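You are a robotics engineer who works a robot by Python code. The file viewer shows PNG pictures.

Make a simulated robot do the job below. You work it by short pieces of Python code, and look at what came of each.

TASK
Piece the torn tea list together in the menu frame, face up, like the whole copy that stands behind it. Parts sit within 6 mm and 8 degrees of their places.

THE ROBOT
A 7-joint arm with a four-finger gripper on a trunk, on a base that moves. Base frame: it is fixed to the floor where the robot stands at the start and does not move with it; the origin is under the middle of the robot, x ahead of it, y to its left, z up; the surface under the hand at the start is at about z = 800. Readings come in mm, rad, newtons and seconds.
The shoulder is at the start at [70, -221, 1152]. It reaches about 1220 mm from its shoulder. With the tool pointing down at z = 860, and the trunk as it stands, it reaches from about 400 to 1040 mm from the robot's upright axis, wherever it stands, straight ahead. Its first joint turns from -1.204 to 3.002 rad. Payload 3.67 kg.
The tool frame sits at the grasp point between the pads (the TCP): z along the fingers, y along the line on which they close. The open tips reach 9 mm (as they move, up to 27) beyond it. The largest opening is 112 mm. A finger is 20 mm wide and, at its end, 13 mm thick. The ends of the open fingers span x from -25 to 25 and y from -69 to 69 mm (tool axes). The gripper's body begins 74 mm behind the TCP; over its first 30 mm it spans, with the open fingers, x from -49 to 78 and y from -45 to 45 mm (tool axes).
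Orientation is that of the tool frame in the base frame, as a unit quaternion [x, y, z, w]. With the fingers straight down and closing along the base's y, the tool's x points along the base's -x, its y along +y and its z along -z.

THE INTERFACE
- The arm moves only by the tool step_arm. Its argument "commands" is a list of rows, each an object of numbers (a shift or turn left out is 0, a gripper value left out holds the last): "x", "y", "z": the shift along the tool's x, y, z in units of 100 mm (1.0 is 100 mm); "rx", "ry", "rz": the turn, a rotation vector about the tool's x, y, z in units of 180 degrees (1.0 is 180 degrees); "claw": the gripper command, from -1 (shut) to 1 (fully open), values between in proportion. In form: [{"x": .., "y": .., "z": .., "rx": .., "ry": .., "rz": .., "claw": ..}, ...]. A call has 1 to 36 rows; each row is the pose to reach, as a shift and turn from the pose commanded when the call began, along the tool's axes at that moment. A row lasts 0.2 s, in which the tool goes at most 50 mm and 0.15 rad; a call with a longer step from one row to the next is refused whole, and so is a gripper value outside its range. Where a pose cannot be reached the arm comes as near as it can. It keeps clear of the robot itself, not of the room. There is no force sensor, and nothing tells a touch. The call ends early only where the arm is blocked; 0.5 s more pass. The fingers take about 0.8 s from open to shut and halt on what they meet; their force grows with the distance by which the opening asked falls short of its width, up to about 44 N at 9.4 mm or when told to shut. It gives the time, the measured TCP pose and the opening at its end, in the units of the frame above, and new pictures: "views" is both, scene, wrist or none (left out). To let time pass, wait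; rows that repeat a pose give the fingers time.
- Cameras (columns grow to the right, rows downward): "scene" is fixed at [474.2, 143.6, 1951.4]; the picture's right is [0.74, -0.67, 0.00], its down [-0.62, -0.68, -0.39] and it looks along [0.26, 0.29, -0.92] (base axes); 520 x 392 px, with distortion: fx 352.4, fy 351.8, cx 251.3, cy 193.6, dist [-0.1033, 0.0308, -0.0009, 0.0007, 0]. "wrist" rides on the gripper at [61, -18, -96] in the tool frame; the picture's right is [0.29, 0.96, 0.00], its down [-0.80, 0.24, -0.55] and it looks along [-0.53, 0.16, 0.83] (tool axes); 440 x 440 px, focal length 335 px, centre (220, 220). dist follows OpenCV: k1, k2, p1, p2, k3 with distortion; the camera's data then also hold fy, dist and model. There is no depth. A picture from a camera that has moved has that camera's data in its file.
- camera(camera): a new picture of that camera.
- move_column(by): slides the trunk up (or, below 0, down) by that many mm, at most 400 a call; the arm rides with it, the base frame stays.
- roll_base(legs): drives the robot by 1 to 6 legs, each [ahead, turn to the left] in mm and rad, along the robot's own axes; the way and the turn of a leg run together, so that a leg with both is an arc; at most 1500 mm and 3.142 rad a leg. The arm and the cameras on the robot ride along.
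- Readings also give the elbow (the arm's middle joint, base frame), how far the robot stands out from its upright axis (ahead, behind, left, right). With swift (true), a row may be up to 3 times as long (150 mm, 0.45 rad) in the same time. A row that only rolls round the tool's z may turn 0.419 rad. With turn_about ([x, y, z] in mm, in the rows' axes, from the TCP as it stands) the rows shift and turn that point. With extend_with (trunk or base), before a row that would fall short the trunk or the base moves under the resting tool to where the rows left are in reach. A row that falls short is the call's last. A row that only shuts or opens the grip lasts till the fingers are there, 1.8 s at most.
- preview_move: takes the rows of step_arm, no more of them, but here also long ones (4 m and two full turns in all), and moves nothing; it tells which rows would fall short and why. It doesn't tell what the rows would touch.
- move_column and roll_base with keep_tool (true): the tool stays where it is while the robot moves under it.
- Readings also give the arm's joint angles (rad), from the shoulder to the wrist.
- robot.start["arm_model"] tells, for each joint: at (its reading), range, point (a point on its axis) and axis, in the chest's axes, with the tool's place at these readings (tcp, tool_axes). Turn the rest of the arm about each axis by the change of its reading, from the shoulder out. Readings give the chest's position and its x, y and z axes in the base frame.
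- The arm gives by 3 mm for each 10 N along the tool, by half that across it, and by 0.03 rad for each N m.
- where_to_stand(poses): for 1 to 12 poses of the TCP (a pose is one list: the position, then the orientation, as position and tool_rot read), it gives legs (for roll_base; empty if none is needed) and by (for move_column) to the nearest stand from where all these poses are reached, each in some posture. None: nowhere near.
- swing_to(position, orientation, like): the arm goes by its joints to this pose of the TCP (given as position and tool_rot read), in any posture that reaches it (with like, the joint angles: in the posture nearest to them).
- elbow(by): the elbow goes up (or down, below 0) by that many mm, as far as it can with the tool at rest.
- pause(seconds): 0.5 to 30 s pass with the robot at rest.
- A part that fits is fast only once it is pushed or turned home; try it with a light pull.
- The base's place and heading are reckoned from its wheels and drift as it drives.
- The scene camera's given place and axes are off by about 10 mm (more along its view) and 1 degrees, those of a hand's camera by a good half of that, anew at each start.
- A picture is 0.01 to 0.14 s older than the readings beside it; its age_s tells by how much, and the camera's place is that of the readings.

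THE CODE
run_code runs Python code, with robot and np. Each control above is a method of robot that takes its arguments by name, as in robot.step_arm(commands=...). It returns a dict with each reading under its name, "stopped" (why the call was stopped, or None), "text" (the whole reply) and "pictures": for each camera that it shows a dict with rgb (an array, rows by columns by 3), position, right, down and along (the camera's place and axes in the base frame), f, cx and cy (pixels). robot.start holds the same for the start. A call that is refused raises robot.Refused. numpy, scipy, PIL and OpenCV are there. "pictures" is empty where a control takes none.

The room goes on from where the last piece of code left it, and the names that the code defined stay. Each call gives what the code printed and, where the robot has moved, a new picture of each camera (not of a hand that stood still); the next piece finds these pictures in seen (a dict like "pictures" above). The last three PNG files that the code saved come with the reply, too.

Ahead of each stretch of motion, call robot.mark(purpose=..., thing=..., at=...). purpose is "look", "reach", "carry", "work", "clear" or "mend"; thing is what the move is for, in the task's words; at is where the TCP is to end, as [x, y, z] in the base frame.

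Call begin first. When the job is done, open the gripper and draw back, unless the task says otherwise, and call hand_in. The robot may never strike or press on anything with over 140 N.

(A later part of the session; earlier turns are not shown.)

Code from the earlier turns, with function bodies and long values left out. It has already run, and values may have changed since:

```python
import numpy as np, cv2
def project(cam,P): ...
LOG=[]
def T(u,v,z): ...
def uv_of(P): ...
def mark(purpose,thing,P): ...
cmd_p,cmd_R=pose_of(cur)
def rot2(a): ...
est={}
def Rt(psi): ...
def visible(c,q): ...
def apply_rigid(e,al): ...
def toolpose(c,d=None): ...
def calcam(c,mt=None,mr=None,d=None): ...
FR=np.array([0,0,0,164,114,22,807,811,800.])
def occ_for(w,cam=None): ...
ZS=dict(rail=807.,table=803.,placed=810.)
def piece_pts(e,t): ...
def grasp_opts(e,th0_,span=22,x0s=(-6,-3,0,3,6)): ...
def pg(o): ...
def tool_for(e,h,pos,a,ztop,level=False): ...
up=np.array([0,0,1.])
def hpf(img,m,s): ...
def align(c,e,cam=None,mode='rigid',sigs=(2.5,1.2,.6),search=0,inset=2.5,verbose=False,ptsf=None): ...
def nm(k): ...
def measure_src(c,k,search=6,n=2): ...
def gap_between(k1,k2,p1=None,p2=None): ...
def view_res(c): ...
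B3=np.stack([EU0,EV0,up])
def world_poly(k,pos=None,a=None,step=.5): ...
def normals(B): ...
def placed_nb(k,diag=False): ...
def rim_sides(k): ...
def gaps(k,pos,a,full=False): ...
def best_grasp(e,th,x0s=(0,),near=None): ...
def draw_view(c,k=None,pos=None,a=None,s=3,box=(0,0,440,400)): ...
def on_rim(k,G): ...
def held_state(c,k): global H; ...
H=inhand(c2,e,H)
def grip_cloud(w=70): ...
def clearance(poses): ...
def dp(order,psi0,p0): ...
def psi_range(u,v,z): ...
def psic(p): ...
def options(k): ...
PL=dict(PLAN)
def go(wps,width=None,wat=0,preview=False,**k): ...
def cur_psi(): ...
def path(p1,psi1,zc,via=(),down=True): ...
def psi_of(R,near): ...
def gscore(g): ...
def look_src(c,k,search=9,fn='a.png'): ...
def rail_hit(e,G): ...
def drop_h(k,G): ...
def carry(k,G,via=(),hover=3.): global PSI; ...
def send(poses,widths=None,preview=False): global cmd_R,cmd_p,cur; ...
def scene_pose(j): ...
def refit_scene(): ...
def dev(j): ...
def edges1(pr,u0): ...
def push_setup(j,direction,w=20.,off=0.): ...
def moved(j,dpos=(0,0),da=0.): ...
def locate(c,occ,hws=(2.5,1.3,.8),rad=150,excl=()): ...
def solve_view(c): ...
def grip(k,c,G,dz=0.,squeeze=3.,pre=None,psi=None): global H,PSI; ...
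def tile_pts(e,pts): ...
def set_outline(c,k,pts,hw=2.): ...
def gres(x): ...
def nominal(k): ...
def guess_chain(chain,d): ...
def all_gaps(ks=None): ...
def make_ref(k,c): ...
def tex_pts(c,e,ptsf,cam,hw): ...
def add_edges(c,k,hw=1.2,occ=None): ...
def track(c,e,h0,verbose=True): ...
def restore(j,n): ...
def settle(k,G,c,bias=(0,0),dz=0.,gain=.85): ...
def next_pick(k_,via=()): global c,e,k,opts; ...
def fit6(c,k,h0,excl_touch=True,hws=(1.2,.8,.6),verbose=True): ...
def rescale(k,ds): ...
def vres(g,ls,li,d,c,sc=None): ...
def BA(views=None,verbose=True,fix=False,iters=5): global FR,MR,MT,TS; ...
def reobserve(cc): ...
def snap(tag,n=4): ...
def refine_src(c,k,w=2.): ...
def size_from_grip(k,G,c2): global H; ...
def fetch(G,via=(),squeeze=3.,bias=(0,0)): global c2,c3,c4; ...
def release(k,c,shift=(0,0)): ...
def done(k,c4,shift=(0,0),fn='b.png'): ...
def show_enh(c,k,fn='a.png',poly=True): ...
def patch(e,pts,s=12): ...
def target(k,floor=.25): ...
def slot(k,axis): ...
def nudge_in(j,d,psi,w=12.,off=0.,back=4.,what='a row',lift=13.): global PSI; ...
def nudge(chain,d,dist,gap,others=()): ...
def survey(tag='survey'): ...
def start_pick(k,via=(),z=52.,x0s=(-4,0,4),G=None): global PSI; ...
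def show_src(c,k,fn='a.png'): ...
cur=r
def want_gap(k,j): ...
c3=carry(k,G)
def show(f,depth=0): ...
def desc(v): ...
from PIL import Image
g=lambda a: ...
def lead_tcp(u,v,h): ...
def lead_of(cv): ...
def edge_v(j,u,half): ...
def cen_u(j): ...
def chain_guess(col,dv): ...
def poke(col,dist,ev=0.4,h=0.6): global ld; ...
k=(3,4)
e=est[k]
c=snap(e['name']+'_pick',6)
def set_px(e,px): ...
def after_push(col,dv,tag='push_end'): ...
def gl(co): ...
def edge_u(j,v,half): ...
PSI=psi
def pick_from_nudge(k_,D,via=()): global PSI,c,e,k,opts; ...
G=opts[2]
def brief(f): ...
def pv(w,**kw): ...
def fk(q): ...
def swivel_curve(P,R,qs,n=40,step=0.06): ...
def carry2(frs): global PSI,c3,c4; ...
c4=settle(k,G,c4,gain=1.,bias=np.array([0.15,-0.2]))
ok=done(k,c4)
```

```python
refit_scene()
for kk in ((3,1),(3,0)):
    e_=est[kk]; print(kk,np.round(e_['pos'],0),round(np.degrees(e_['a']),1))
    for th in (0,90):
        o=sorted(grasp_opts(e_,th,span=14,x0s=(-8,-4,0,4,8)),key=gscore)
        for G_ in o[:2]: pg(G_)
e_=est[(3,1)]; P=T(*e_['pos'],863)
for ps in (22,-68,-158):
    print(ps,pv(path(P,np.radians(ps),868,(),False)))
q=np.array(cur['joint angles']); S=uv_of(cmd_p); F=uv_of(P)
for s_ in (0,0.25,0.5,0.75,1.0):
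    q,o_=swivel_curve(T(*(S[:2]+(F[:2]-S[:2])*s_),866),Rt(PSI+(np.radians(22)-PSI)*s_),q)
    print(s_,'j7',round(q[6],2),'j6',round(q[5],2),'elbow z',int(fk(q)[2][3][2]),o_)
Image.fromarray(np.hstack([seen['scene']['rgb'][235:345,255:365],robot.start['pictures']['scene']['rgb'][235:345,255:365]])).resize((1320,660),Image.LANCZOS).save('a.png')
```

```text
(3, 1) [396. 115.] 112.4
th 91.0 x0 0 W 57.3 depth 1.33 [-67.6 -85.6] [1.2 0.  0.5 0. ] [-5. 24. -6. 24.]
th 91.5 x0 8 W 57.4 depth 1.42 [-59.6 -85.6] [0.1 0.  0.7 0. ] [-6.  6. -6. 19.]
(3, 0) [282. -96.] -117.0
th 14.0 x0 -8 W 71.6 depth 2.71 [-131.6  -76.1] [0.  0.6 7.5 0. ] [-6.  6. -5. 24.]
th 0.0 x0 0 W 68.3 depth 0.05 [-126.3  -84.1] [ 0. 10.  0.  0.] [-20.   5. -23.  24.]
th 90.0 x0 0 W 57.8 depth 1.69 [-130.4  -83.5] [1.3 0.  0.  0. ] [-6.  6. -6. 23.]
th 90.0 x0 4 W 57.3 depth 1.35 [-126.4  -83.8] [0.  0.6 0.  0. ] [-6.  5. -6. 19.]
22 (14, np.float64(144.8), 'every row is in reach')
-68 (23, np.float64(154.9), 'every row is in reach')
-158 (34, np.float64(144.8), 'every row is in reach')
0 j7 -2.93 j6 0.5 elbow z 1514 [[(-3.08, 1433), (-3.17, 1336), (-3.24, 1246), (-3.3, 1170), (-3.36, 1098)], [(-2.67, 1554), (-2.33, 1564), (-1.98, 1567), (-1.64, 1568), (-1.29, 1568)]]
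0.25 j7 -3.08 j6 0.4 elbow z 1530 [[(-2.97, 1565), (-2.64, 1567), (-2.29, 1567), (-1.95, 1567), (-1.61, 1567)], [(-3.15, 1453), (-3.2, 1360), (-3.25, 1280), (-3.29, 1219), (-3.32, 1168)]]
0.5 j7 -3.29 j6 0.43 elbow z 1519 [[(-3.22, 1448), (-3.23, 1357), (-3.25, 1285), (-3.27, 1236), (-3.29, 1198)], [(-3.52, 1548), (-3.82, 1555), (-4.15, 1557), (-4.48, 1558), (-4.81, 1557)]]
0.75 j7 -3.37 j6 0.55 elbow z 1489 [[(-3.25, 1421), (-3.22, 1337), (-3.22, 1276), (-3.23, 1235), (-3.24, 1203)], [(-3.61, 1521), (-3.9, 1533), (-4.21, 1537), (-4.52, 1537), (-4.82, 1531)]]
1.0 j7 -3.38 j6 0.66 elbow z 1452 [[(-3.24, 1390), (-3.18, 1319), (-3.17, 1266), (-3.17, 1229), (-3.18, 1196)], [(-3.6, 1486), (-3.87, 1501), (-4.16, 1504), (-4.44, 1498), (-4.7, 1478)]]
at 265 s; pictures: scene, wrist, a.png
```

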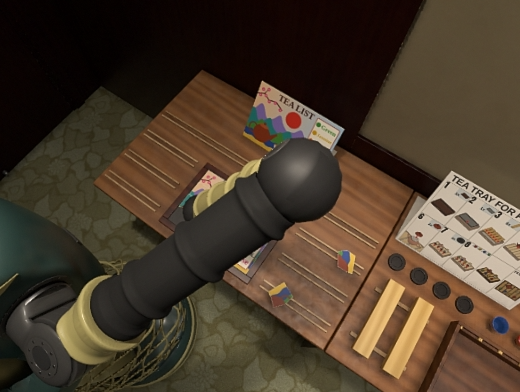

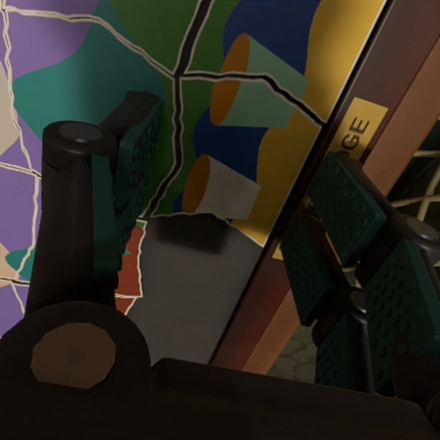

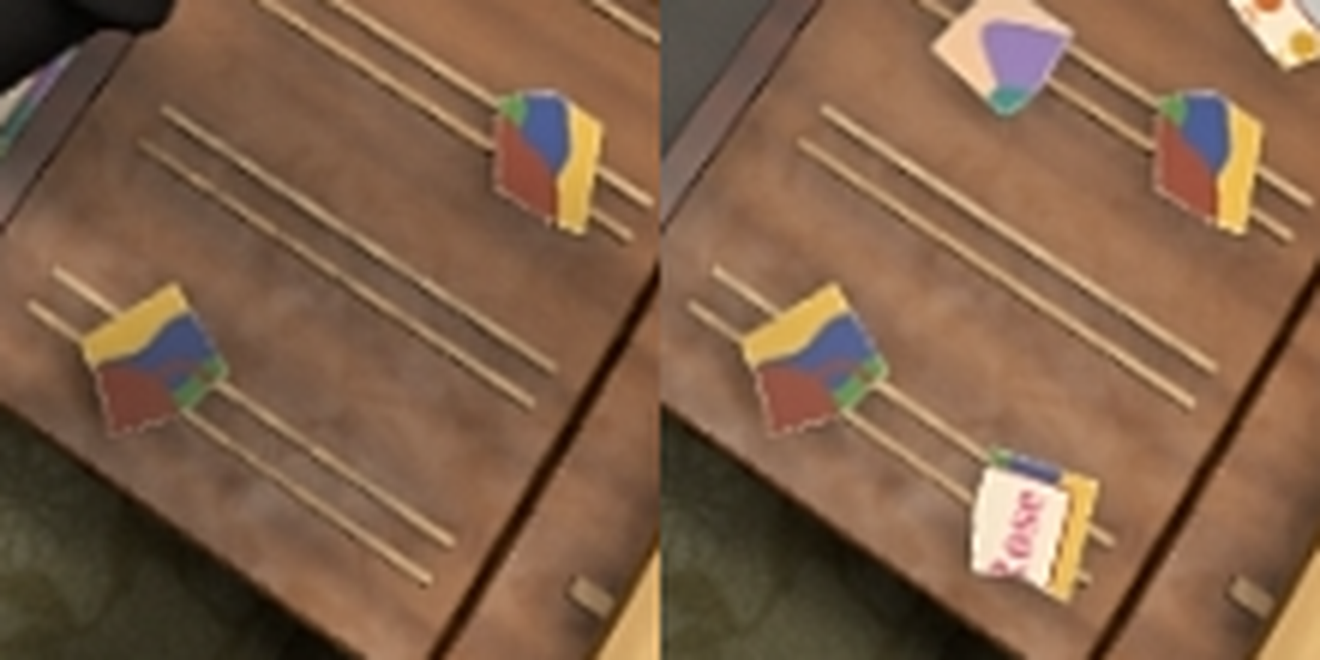

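```python
try:
    next_pick((3,1))
except Exception as ex:
    print('ERR',repr(ex))
print(np.round(cur['joint angles'],2))
```

```text
t 268.5 n 13 uvz [397.9 113.6 864.5] err [0.1 1.3 1.4] rot [ 0.0019  0.0006 -0.0002] w 80.7 j7 -1.782 elbow z 1436.0 stopped None
(3, 1) [399.8 111.7] 109.8 ncc 0.882 vis 1.0 scale -0.022
refined: d [-0.4 -0.1  0.2] scale left -0.0193 extent [-109.26 -114.81] [-28.37 -55.15]
  template gap to (2, 1) [0.43 0.82 1.09]
  template gap to (3, 2) [1.02 1.14 1.28]
th 89.5 x0 6 W 56.8 depth 0.62 [-60.5 -83.8] [1.8 0.  0.  0. ] [-6.  7. -6. 11.]
th 91.5 x0 4 W 57.1 depth 0.62 [-62.6 -84.2] [2.  0.  0.8 0. ] [-6. 10. -6. 20.]
th 93.0 x0 0 W 57.4 depth 0.48 [-66.6 -84.9] [2.8 0.  1.7 0. ] [-6. 14. -5.  6.]
[ 2.02  0.04 -0.71  1.73  1.06 -0.72 -1.78]
at 268 s; pictures: scene, wrist, a.png
```

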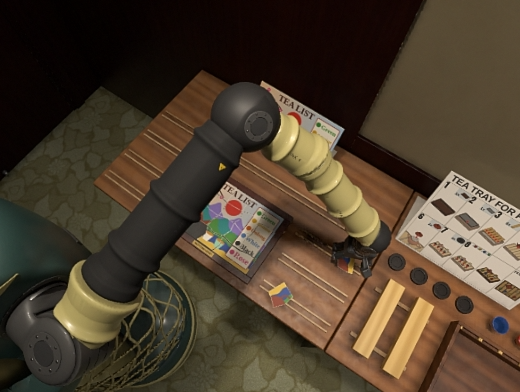

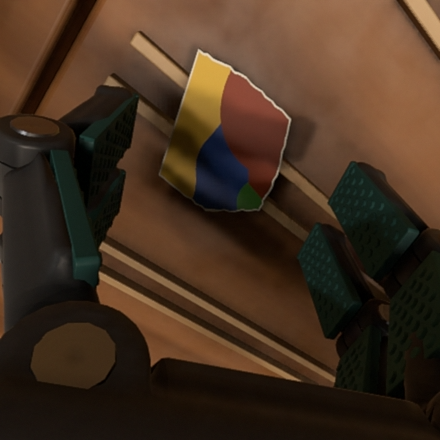

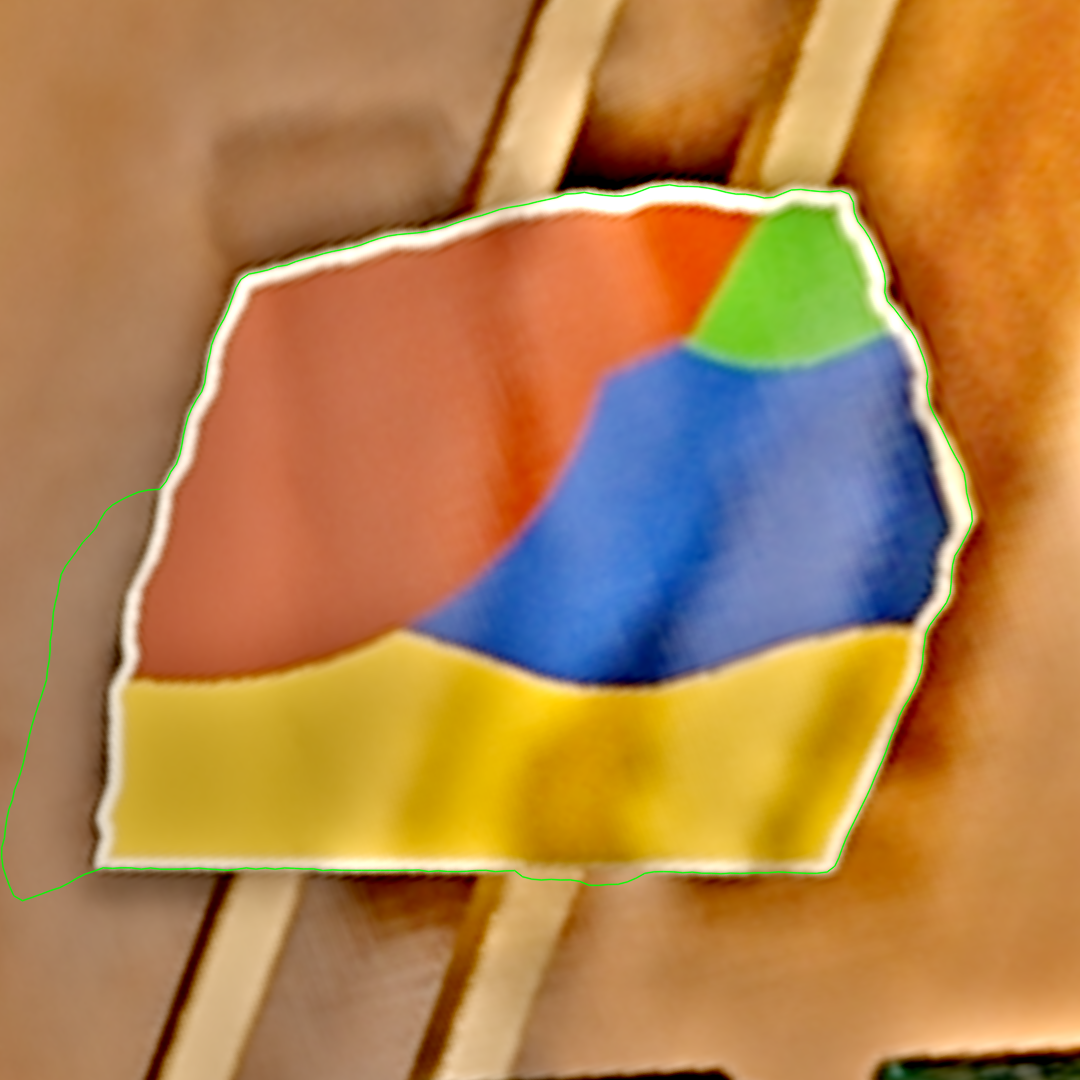

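```python
set_px(e,[(243,275),(390,235),(560,193),(670,183),(770,194),(848,192),(885,280),(925,365),(972,518),(950,590),(922,660),(835,872),(95,868),(97,825),(110,700),(123,620),(160,490),(205,375)])
old=piece_pts(e,e['poly'])
al=align(c,e,search=2,inset=3.0); print('ncc',al['ncc'],al['x'])
apply_rigid(e,al); e['poly']=(np.array([uv_of(p)[:2] for p in old])-e['pos'])@rot2(e['a'])+e['cen']
opts=refine_src(c,k)
for G in opts[:3]: pg(G)
show_src(c,k)
```

```text
ncc 0.9136051471897569 [ 0.07361743  0.07381248 -0.04810378]
refined: d [-0.4 -0.1  0.2] scale left -0.0191 extent [-101.46 -113.28] [-28.48 -55.21]
  template gap to (2, 1) [0.41 0.81 1.06]
  template gap to (3, 2) [1.09 1.2  1.32]
th 90.0 x0 4 W 56.8 depth 0.64 [-60.4 -83.9] [1.5 0.  0.  0.1] [-6.  7. -6. 17.]
th 90.5 x0 2 W 56.9 depth 0.60 [-62.4 -84.1] [2.  0.  0.5 0. ] [-6.  9. -6.  6.]
th 91.0 x0 6 W 57.0 depth 0.61 [-58.4 -84.1] [1.  0.  0.  0.1] [-5.  6. -6. 17.]
at 268 s; pictures: a.png
```

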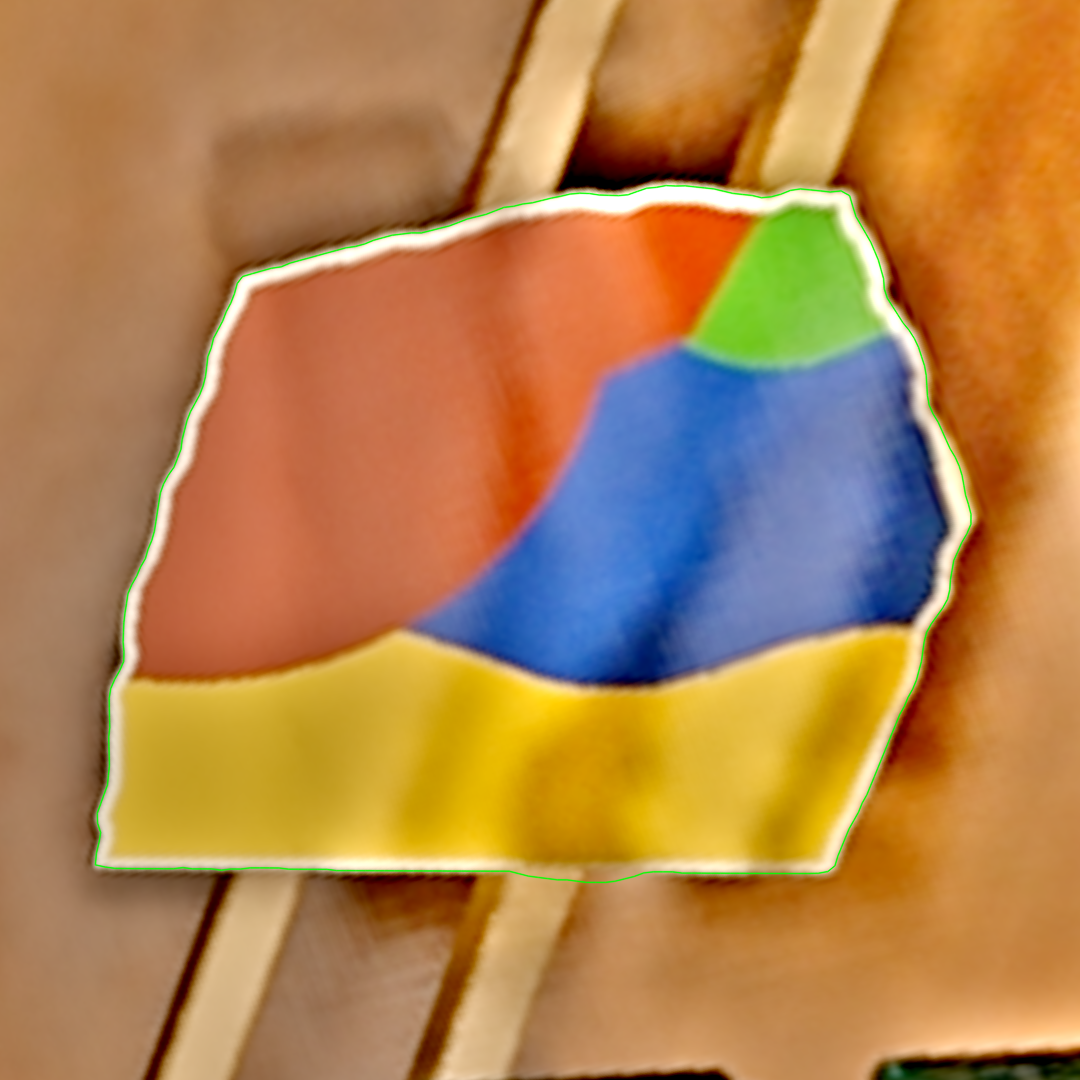

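```python
patch(e,[(495,871),(580,871.5),(670,872)])
opts=sorted(grasp_opts(e,90,span=12,x0s=(0,2,4,6,8,10)),key=gscore)
for G in opts[:6]: pg(G)
print(slot(k,1),gaps(k,*target(k)))
pos_,a_=target(k)
print(pv(path(T(*pos_,846),np.radians(-90),868,())))
q=np.array(cur['joint angles']); S=uv_of(cmd_p); F=np.r_[pos_,0]
for s_ in (0,0.25,0.5,0.75,1.0):
    q,o_=swivel_curve(T(*(S[:2]+(F[:2]-S[:2])*s_),866),Rt(PSI+(np.radians(-90)-PSI)*s_),q,n=24)
    print(s_,'j7',round(q[6],2),'j6',round(q[5],2),'elbow z',int(fk(q)[2][3][2]),o_)
```

```text
th 89.5 x0 0 W 56.7 depth 0.63 [-64.4 -83.8] [2.7 0.  0.  0. ] [ -5.  11. -16.  12.]
th 89.5 x0 2 W 56.7 depth 0.63 [-62.4 -83.8] [2. 0. 0. 0.] [ -6.   9. -18.  10.]
th 89.5 x0 4 W 56.7 depth 0.63 [-60.4 -83.8] [1.6 0.  0.  0. ] [ -6.   7. -20.   8.]
th 90.5 x0 10 W 56.4 depth 0.97 [-54.4 -84.1] [0.2 0.  0.3 0. ] [-6. 12. -6. 12.]
th 90.0 x0 8 W 56.5 depth 0.84 [-56.4 -84. ] [0.6 0.  0.2 0. ] [-6.  6. -6. 13.]
th 90.0 x0 6 W 56.7 depth 0.72 [-58.4 -83.9] [1.2 0.  0.2 0. ] [-6.  6. -6. 15.]
2.760170900273807 {(2, 0): (4.03, 4.5), (2, 1): (0.74, 1.51), (2, 2): (3.31, 4.12), (3, 2): (0.61, 0.97), 'rim3': (1.49, 1.59)}
(18, np.float64(157.6), 'every row is in reach')
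0 j7 -1.78 j6 -0.71 elbow z 1438 [[(-1.58, 1480), (-1.32, 1499), (-1.03, 1504)], [(-1.9, 1364), (-1.94, 1266), (-1.92, 1158)]]
0.25 j7 -1.42 j6 -0.65 elbow z 1463 [[(-1.24, 1512), (-0.97, 1532), (-0.66, 1538)], [(-1.49, 1379), (-1.49, 1275), (-1.46, 1166)]]
0.5 j7 -1.01 j6 -0.61 elbow z 1480 [[(-0.9, 1537), (-0.64, 1554), (-0.32, 1558)], [(-1.01, 1390), (-0.98, 1288), (-0.93, 1188)]]
0.75 j7 -0.52 j6 -0.56 elbow z 1496 [[(-0.45, 1408), (-0.39, 1313), (-0.34, 1229)], [(-0.63, 1554), (-0.91, 1567), (-1.25, 1568)]]
1.0 j7 0.04 j6 -0.46 elbow z 1523 [[(0.19, 1443), (0.29, 1346), (0.34, 1274)], [(-0.24, 1558), (-0.58, 1566), (-0.92, 1568)]]
at 268 s; pictures: scene, wrist
```

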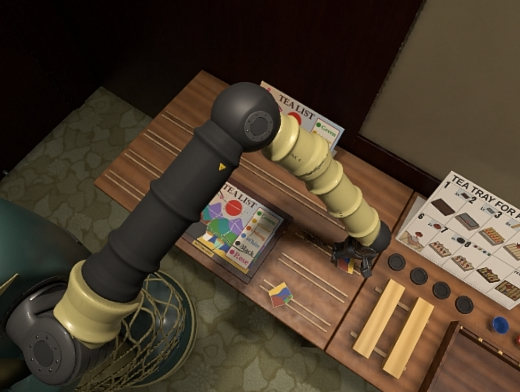

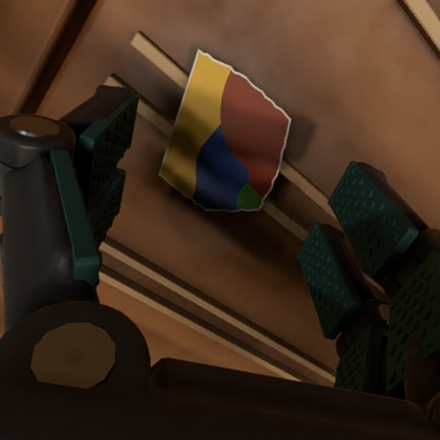

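```python
G=opts[1]; pg(G)
try:
    fetch(G)
except Exception as ex:
    print('ERR',repr(ex))
```

```text
th 89.5 x0 2 W 56.7 depth 0.63 [-62.4 -83.8] [2. 0. 0. 0.] [ -6.   9. -18.  10.]
t 270.1 n 6 uvz [395.4 113.3 832.6] err [-2.5  0.2  0.9] rot [ 0.0033  0.003  -0.0011] w 55.6 j7 -1.73 elbow z 1412.4 stopped None
in hand [ 3.78 -0.61 22.96] yaw 179.6 tilt [ 0.21 -0.28] n 103 res 0.18 y span -27.99 28.67 tip 25.19
grip ok True overlap 2.24 touch True
size cues % [ 0.   -0.91  0.47] -> h [ 3.78 -0.71 22.86] [179.72   0.01   0.02]
t 275.5 n 18 uvz [-59.1 -78.2 845.8] err [-2.2 -0.7  0.1] rot [-0.0003  0.0028 -0.0043] w 55.8 j7 0.41 elbow z 1504.2 stopped None
held: change [ 0.   -0.04  0.02] [0.02 0.   0.01] n 101 53 res 0.16
d [ 0.2 -1.8 -0.7] sd [0.07 0.17 0.15] off target [-0.35 -1.07] -0.18 height 7.67 {(2, 1): (1.86, 2.61), (2, 2): (4.22, 4.44), (3, 2): (0.39, 1.16), 'rim3': (0.43, 0.6)}
step [ 0.2   0.93 -2.46] 0.16
t 276.2 n 1 uvz [-58.  -78.3 843.7] err [-1.3 -1.6  0.4] rot [-0.0003  0.0028 -0.0043] w 55.4 j7 0.41 elbow z 1502.0 stopped None
held: change [-0.02  0.02  0.02] [ 0.04 -0.    0.01] n 94 53 res 0.03
d [ 1.6 -1.3 -0.5] sd [0.07 0.17 0.15] off target [0.57 0.45] -0.23 height 5.74 {(2, 1): (0.46, 1.27), (2, 2): (2.63, 3.63), (3, 2): (0.31, 0.43), 'rim3': (1.99, 2.15)}
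track err [-0.37 -0.91 -0.64] -> [ 0.33 -0.32 -0.09] [-0.0027 -0.0043]
at 276 s; pictures: scene, wrist, a.png
```

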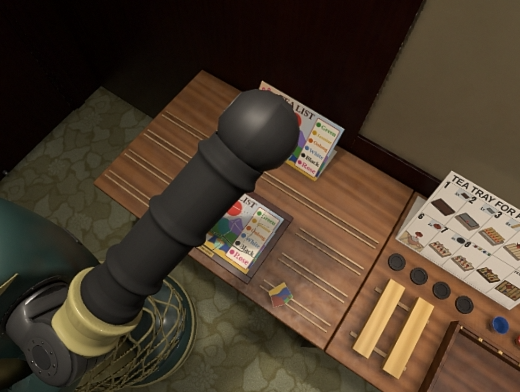

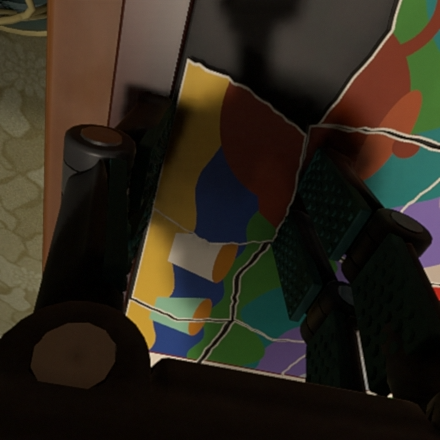

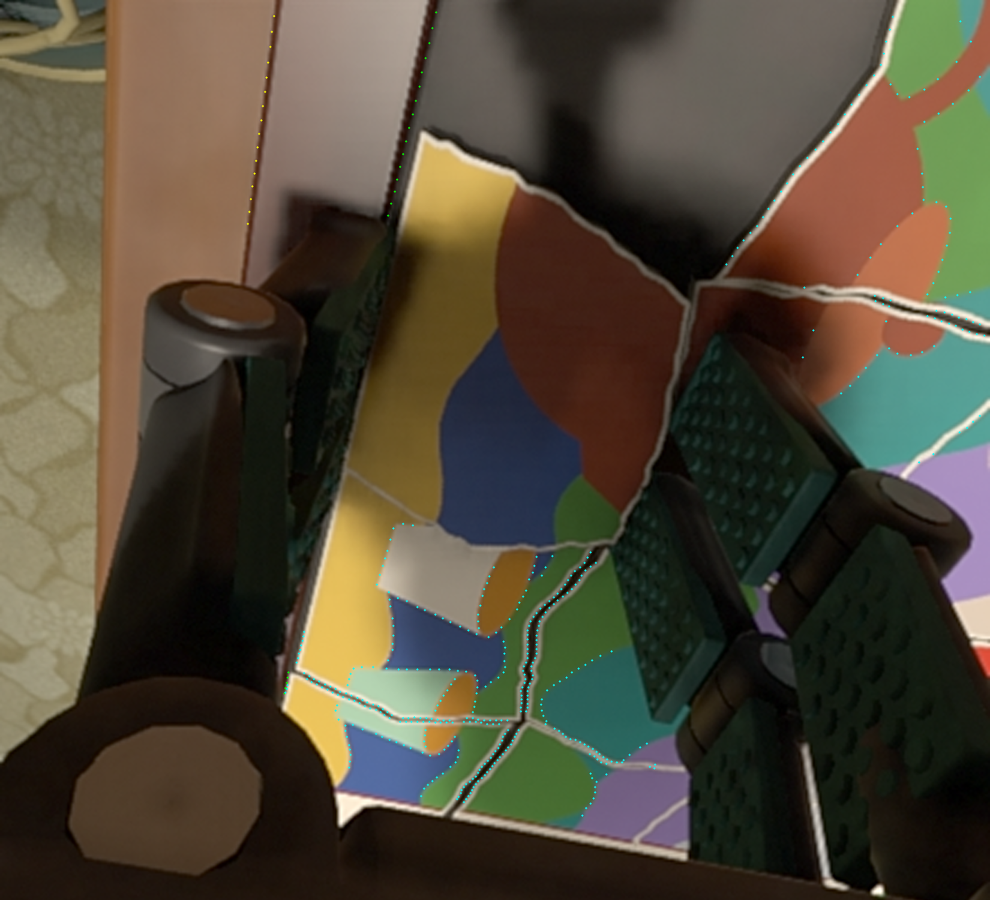

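```python
ok=done(k,c4)
print(ok)
for r_ in range(4): print([ (np.round(dev((r_,c_)),1).tolist(), 'L' if est[(r_,c_)].get('loose') else '') for c_ in range(5) if est[(r_,c_)]['cls']=='placed'])
print(slot((3,0),0),slot((3,0),1))
```

```text
t 276.7 n 1 uvz [-57.9 -78.3 843.4] err [-1.2 -1.7  0.1] rot [-0.0003  0.0028 -0.0043] w 65.7 j7 0.41 elbow z 1502.0 stopped None
(3, 1) h [ 3.94 -0.74 28.4 ] [180.3   -0.37  -0.28] n 101 53 res 0.03 z over level: mean 0.02 min -0.30 max 0.33
in-hand shift [ 0.18 -0.01  5.49] 0.53 | off target [0.36 0.28] -0.72
placed (3, 1) vs nominal [3.28 1.07] -0.42 {(2, 1): (0.43, 1.29), (2, 2): (3.01, 3.89), (3, 2): (0.11, 0.43), 'rim3': (1.56, 1.95)} frame [  0.53   5.22  -0.   160.71 112.59] scale 0.03
flat True
True
[([-0.6, -1.2], ''), ([1.6, 0.5], ''), ([0.3, -0.2], ''), ([-0.5, -0.2], ''), ([-0.9, -0.8], 'L')]
[([0.0, 1.4], 'L'), ([1.3, -1.2], 'L'), ([2.0, 0.4], 'L'), ([0.9, 0.9], 'L'), ([0.9, -0.1], 'L')]
[([0.8, 2.9], 'L'), ([1.4, 1.1], 'L'), ([1.6, 3.1], ''), ([1.1, 2.6], ''), ([0.6, 1.4], '')]
[([3.3, 1.1], ''), ([2.4, 1.4], ''), ([2.8, 0.5], ''), ([0.8, 1.0], 'L')]
5.832691628225324 4.632151930769145
at 277 s; pictures: scene, wrist, b.png
```

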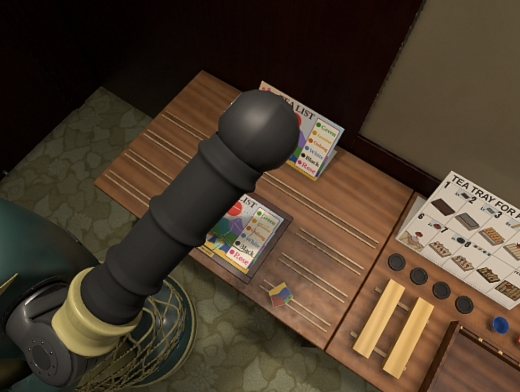

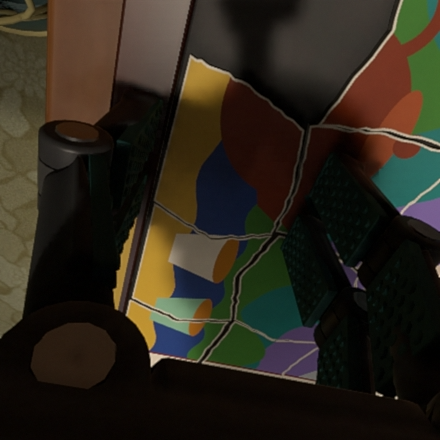

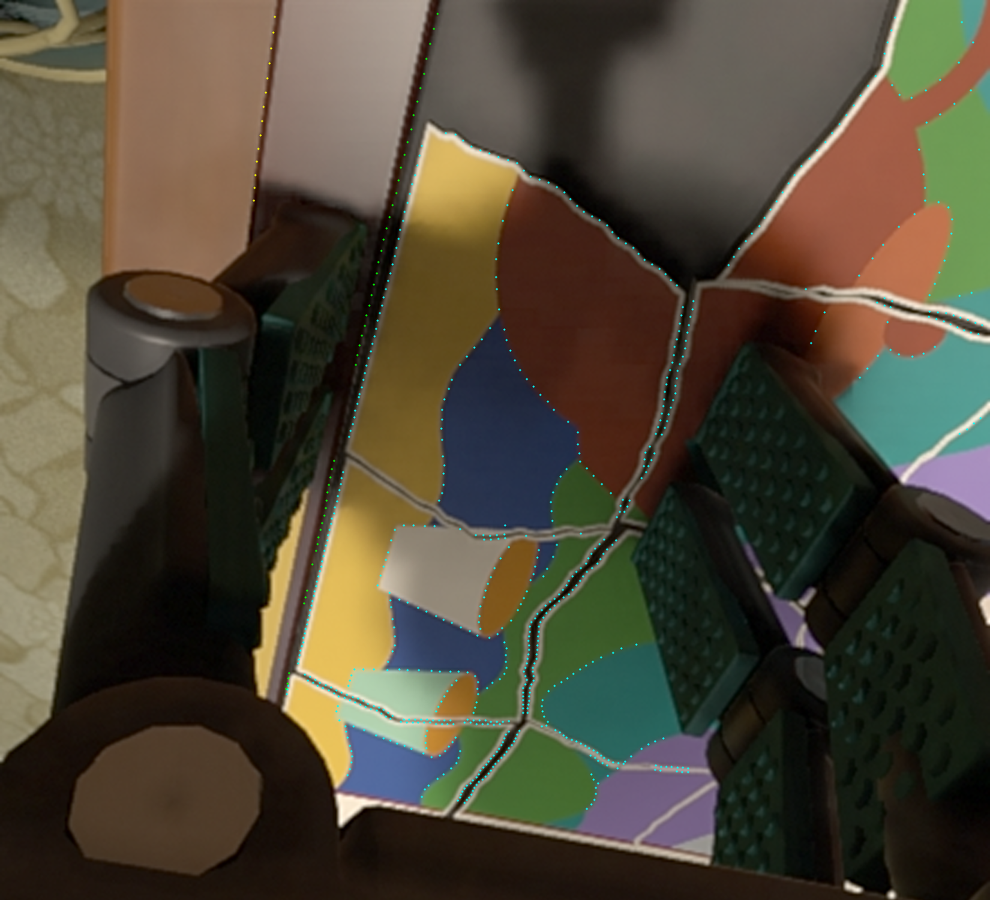

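```python
try:
    next_pick((3,0))
except Exception as ex:
    print('ERR',repr(ex))
print(np.round(cur['joint angles'],2))
```

```text
t 279.5 n 11 uvz [285.4 -97.9 863. ] err [ 1.  -2.4  0.1] rot [ 0.0017 -0.0022 -0.0003] w 81.6 j7 -0.59 elbow z 1564.0 stopped None
(3, 0) [284.  -97.6] -114.5 ncc 0.937 vis 1.0 scale -0.0158
refined: d [0.6 0.5 0.5] scale left -0.014 extent [-161.09 -112.87] [-89.76 -52.38]
  template gap to (2, 0) [0.56 0.7  0.85]
  template gap to (3, 1) [-0.11  0.    0.07]
th 89.5 x0 0 W 59.0 depth 1.70 [-128.9  -83.1] [1.  0.  0.  0.1] [ -6.   6. -21.  11.]
th 89.5 x0 -2 W 59.6 depth 1.49 [-130.9  -82.8] [1.9 0.  0.  0.1] [ -6.   6. -19.  13.]
th 90.0 x0 2 W 58.6 depth 1.43 [-126.9  -83.2] [0.3 0.  0.2 0. ] [-6.  5. -6. 20.]
[ 2.42  0.42 -0.44  2.3   0.42 -0.02 -0.59]
at 280 s; pictures: scene, wrist, a.png
```

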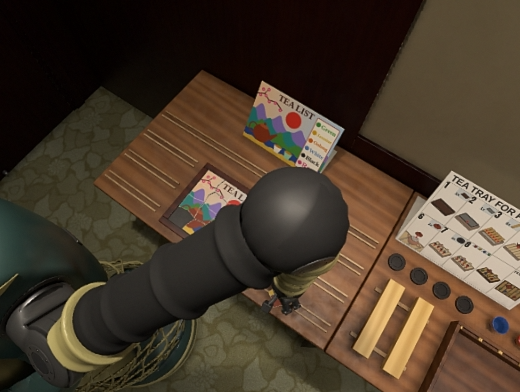

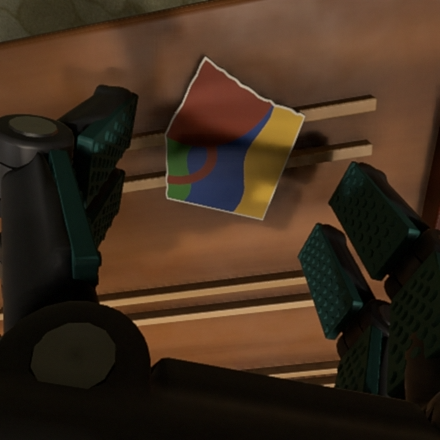

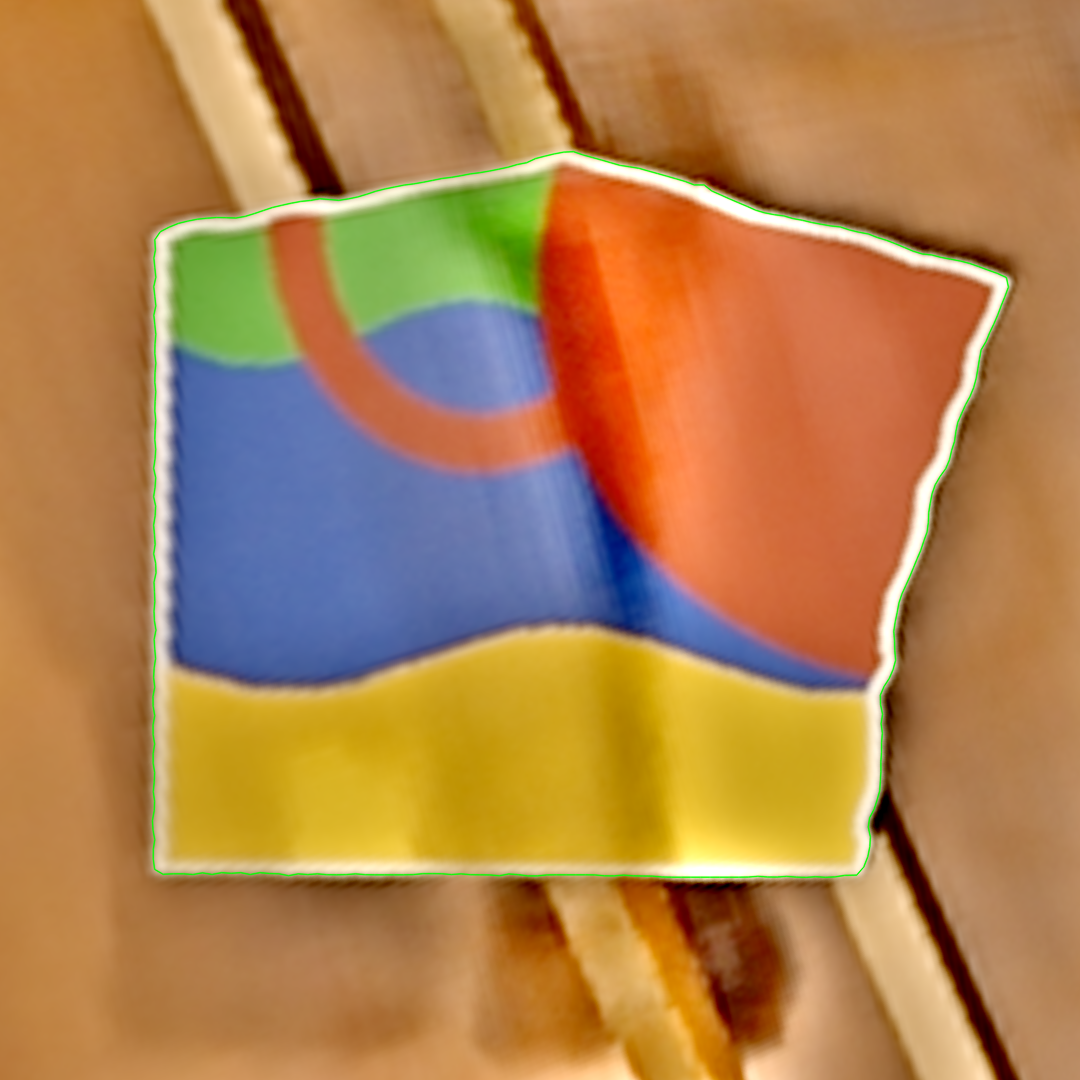

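```python
print(slot(k,0),slot(k,1),gaps(k,*target(k)))
pos_,a_=target(k); print(pos_, nominal(k))
print(pv(path(T(*pos_,846),np.radians(90),868,())))
q=np.array(cur['joint angles']); S=uv_of(cmd_p); F=np.r_[pos_,0]
for s_ in (0,0.25,0.5,0.75,1.0):
    q,o_=swivel_curve(T(*(S[:2]+(F[:2]-S[:2])*s_),866),Rt(PSI+(np.radians(90)-PSI)*s_),q,n=24)
    print(s_,'j7',round(q[6],2),'j6',round(q[5],2),'elbow z',int(fk(q)[2][3][2]),o_)
```

```text
5.835012483237475 4.633661599139939 {(2, 0): (1.63, 2.31), (2, 1): (1.5, 2.83), (3, 1): (1.72, 2.13), 'rim2': (2.18, 2.27), 'rim3': (1.9, 2.01)}
[-126.32057778  -77.36135639] (array([-127.5573363 ,  -78.83394615]), np.float64(-0.0026399563074793186))
(18, np.float64(333.0), 'every row is in reach')
0 j7 -0.59 j6 -0.03 elbow z 1566 [[(-0.25, 1566), (0.09, 1566), (0.43, 1566)], [(-0.92, 1566), (-1.26, 1566), (-1.56, 1561)]]
0.25 j7 -0.74 j6 0.08 elbow z 1568 [[(-0.4, 1568), (-0.06, 1568), (0.29, 1567)], [(-1.09, 1568), (-1.43, 1566), (-1.77, 1556)]]
0.5 j7 -0.88 j6 0.13 elbow z 1568 [[(-0.53, 1568), (-0.19, 1566), (0.16, 1563)], [(-1.22, 1567), (-1.57, 1563), (-1.9, 1550)]]
0.75 j7 -1.0 j6 0.13 elbow z 1568 [[(-0.65, 1567), (-0.31, 1566), (0.04, 1560)], [(-1.34, 1567), (-1.69, 1565), (-2.03, 1557)]]
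1.0 j7 -1.13 j6 0.07 elbow z 1568 [[(-0.79, 1568), (-0.44, 1567), (-0.1, 1564)], [(-1.47, 1568), (-1.82, 1568), (-2.16, 1566)]]
at 280 s; pictures: scene, wrist
```

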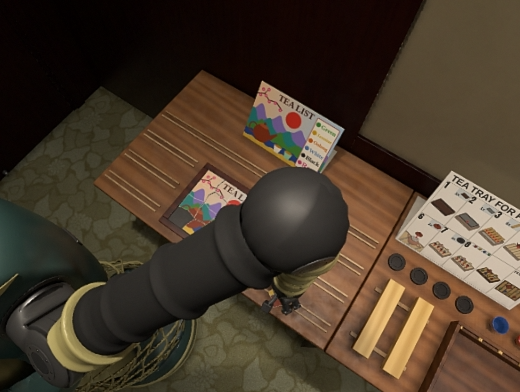

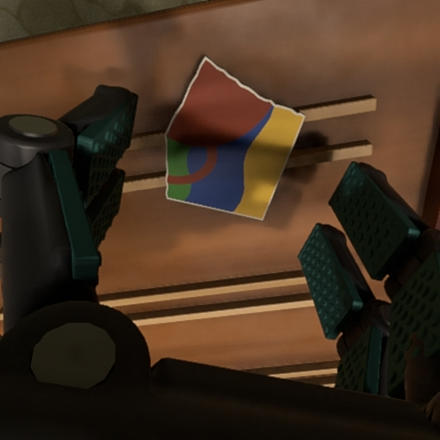

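```python
G=opts[2]; pg(G)
try:
    fetch(G)
except Exception as ex:
    print('ERR',repr(ex))
```

```text
th 90.0 x0 2 W 58.6 depth 1.43 [-126.9  -83.2] [0.3 0.  0.2 0. ] [-6.  5. -6. 20.]
t 281.2 n 6 uvz [283.4 -98.8 833.1] err [-0.9  0.1  1.7] rot [ 0.      0.     -0.0045] w 58.0 j7 -0.609 elbow z 1537.3 stopped None
in hand [-1.47  1.74 23.36] yaw -0.26 tilt [-0.1  -0.15] n 112 res 0.01 y span -29.15 29.5 tip 24.87
grip ok True overlap 1.51 touch True
size cues % [ 0.   -0.18 -0.21] -> h [-1.3   1.7  22.94] [-0.29  0.02  0.1 ]
t 285.1 n 18 uvz [-126.   -77.1  847.2] err [-1.  -1.5  1.8] rot [0.0009 0.0044 0.0019] w 57.6 j7 -1.185 elbow z 1548.3 stopped None
held: change [-0.01 -0.08 -0.02] [ 0.06  0.   -0.03] n 111 72 res 0.02
d [ 1.1 -1.9  0.7] sd [0.12 0.07 0.13] off target [ 1.01 -0.99] 0.08 height 10.53 {(2, 0): (3.0, 3.38), (2, 1): (2.11, 2.93), (3, 1): (0.58, 1.01), 'rim2': (3.24, 3.35), 'rim3': (1.1, 1.19)}
step [-0.82  0.74 -5.19] -0.07
t 285.6 n 1 uvz [-126.6  -76.3  841.9] err [-0.7 -1.4  1.7] rot [-0.0022  0.0069  0.0003] w 58.0 j7 -1.183 elbow z 1546.6 stopped None
held: change [-0.01 -0.   -0.  ] [-0.03  0.   -0.01] n 114 73 res 0.02
d [ 0.1 -0.9  0.8] sd [0.11 0.06 0.13] off target [-0.75 -0.93] -0.05 height 5.26 {(2, 0): (2.62, 3.62), (2, 1): (3.03, 3.64), (3, 1): (2.26, 2.7), 'rim2': (1.5, 1.6), 'rim3': (1.17, 1.3)}
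track err [ 1.1  -0.82  2.57] -> [ 0.17 -1.44  2.48] [0.0019 0.0008]
at 286 s; pictures: scene, wrist, a.png
```

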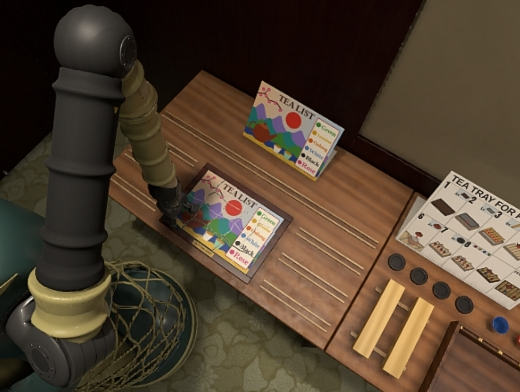

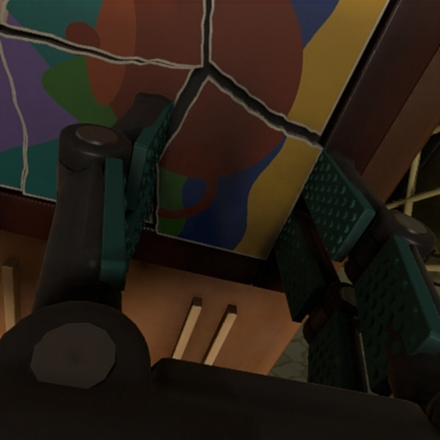

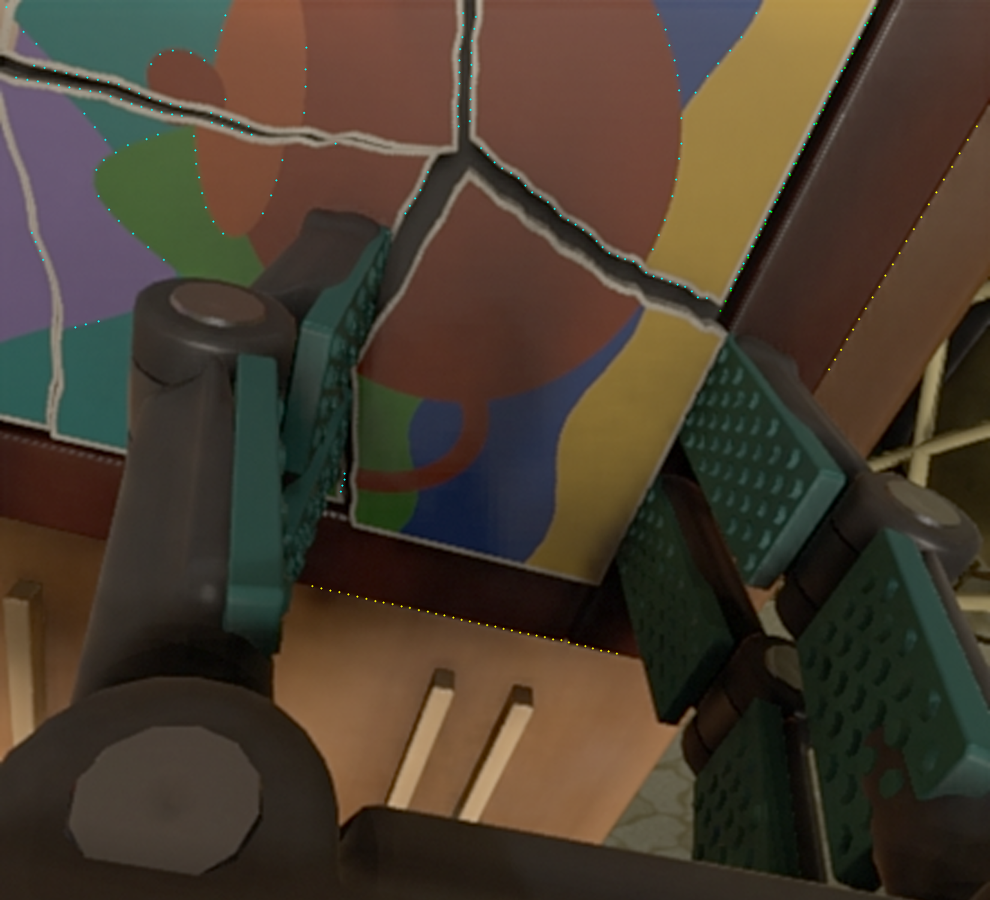

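```python
ok=done(k,c4)
print(ok)
for r_ in range(4): print([ (np.round(dev((r_,c_)),1).tolist(), round(float(np.degrees(est[(r_,c_)]['a'])),1), 'L' if est[(r_,c_)].get('loose') else '') for c_ in range(5) if est[(r_,c_)]['cls']=='placed'])
```

```text
t 286.2 n 1 uvz [-126.1  -76.8  840.3] err [-0.2 -1.9  0.1] rot [0.     0.     0.0003] w 68.1 j7 -1.18 elbow z 1543.8 stopped None
(3, 0) h [-1.37  1.63 26.82] [-0.16 -0.22 -0.27] n 145 73 res 0.01 z over level: mean -0.08 min -0.37 max 0.20
in-hand shift [-0.05  0.    3.9 ] 0.09 | off target [-0.74 -0.48] -0.22
placed (3, 0) vs nominal [0.18 1.02] 0.05 {(2, 0): (2.0, 3.05), (2, 1): (2.56, 3.45), (3, 1): (2.38, 2.75), 'rim2': (1.09, 1.21), 'rim3': (1.45, 1.62)} frame [  0.56   5.21  -0.   160.71 112.62] scale -0.05
flat True
True
[([-0.5, -1.2], 0.3, ''), ([1.6, 0.5], 0.1, ''), ([0.3, -0.2], -0.0, ''), ([-0.5, -0.2], -0.5, ''), ([-1.0, -0.9], -0.5, 'L')]
[([-0.0, 1.6], 2.0, 'L'), ([1.4, -1.2], -1.8, 'L'), ([1.8, 0.4], -0.2, 'L'), ([0.7, 0.9], -1.0, 'L'), ([0.8, 0.0], -1.2, 'L')]
[([0.4, 3.0], 1.5, ''), ([1.2, 1.2], -1.7, 'L'), ([1.4, 3.2], -1.6, ''), ([0.9, 2.7], -0.6, ''), ([0.4, 1.4], -1.2, '')]
[([0.2, 1.0], -0.1, ''), ([2.9, 1.0], -0.5, ''), ([2.2, 1.4], -0.1, ''), ([2.6, 0.5], -0.3, ''), ([0.6, 1.1], 0.1, 'L')]
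at 286 s; pictures: scene, wrist, b.png
```

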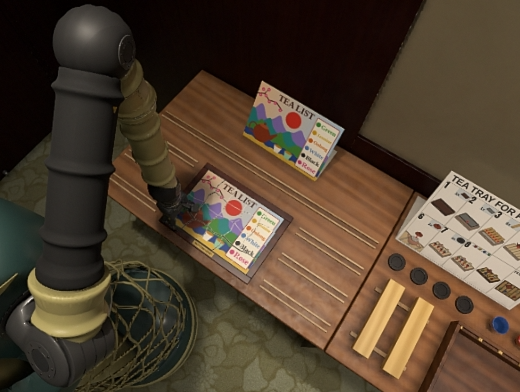

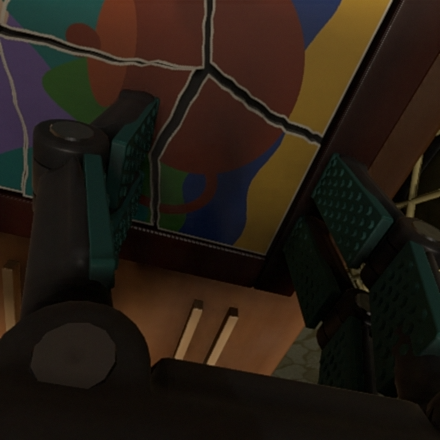

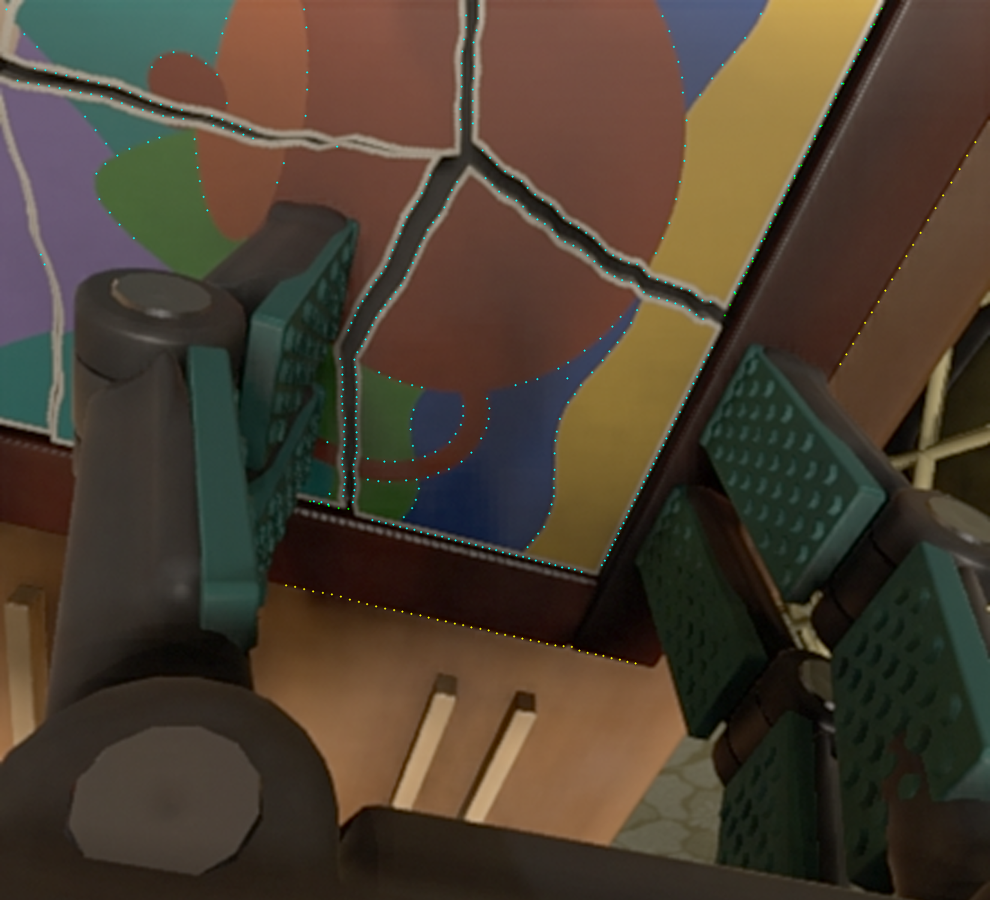

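```python
cl=LOG[-1]; cam0=calcam(cl); p0,R0=toolpose(cl)
def cam_at(P,R):
    M=R@R0.T; d=dict(cam0); d['position']=P+M@(np.asarray(cam0['position'])-p0)
    for a in ('right','down','along'): d[a]=M@np.asarray(cam0[a])
    return d
occ=occ_for(111.)
U,V=np.meshgrid(np.linspace(-172,172,19),np.linspace(-124,124,13)); pts=np.array([T(u+FR[0],v+FR[1],815) for u,v in zip(U.ravel(),V.ravel())])
best=[]
for ps in (75,90,105):
  for z in (1020,1060,1100,1140,1180):
    for u in range(-100,221,20):
      for v in range(-120,121,20):
        q=project(cam_at(T(u,v,z),Rt(np.radians(ps))),pts); vis=visible({'occ':occ},q)
        best.append((round(float(vis.mean()),3),-z,ps,u,v))
for z in (1020,1060,1100,1140,1180):
    print(sorted([b for b in best if b[1]==-z],reverse=True)[:4])
```

```text
[(1.0, -1020, 75, 120, 20), (0.992, -1020, 75, 140, 20), (0.988, -1020, 75, 160, 20), (0.984, -1020, 90, 140, 60)]
[(1.0, -1060, 90, 160, 80), (1.0, -1060, 90, 160, 60), (1.0, -1060, 90, 140, 80), (1.0, -1060, 90, 140, 60)]
[(1.0, -1100, 105, 180, 120), (1.0, -1100, 105, 160, 120), (1.0, -1100, 105, 160, 100), (1.0, -1100, 105, 160, 80)]
[(1.0, -1140, 105, 220, 120), (1.0, -1140, 105, 220, 100), (1.0, -1140, 105, 200, 120), (1.0, -1140, 105, 200, 100)]
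[(1.0, -1180, 105, 220, 120), (1.0, -1180, 105, 220, 100), (1.0, -1180, 105, 220, 80), (1.0, -1180, 105, 220, 60)]
at 286 s; pictures: none, as the robot has not moved
```

```python
cand=sorted([b for b in best if b[0]==1.0 and b[1]==-1060 and b[2]==90],key=lambda b:np.hypot(b[3]+126,b[4]+77))
print(cand[:3]); _,z_,ps,u_,v_=cand[0]
P=T(u_,v_,-z_); S=uv_of(cmd_p)
mark('clear','the pieced tea list',P)
go([(T(S[0],S[1],875),cmd_R),(P,Rt(np.radians(ps)))],width=112,wat=1,blend=22); PSI=np.radians(ps)
cs_=snap('final',8); cs_['occ']=occ_for(cs_['width'])
Image.fromarray((255*(np.clip(np.asarray(cs_['img'],float),0,255)/255)**0.75).astype(np.uint8)).resize((1320,1320),Image.LANCZOS).save('a.png')
```

```text
[(1.0, -1060, 90, 140, 40), (1.0, -1060, 90, 140, 60), (1.0, -1060, 90, 140, 80)]
t 288.9 n 11 uvz [ 139.6   38.  1059.7] err [-0.4 -2.  -0.3] rot [ 0.0016 -0.0012 -0.0047] w 112.0 j7 -1.515 elbow z 1684.2 stopped None
at 289 s; pictures: scene, wrist, a.png
```

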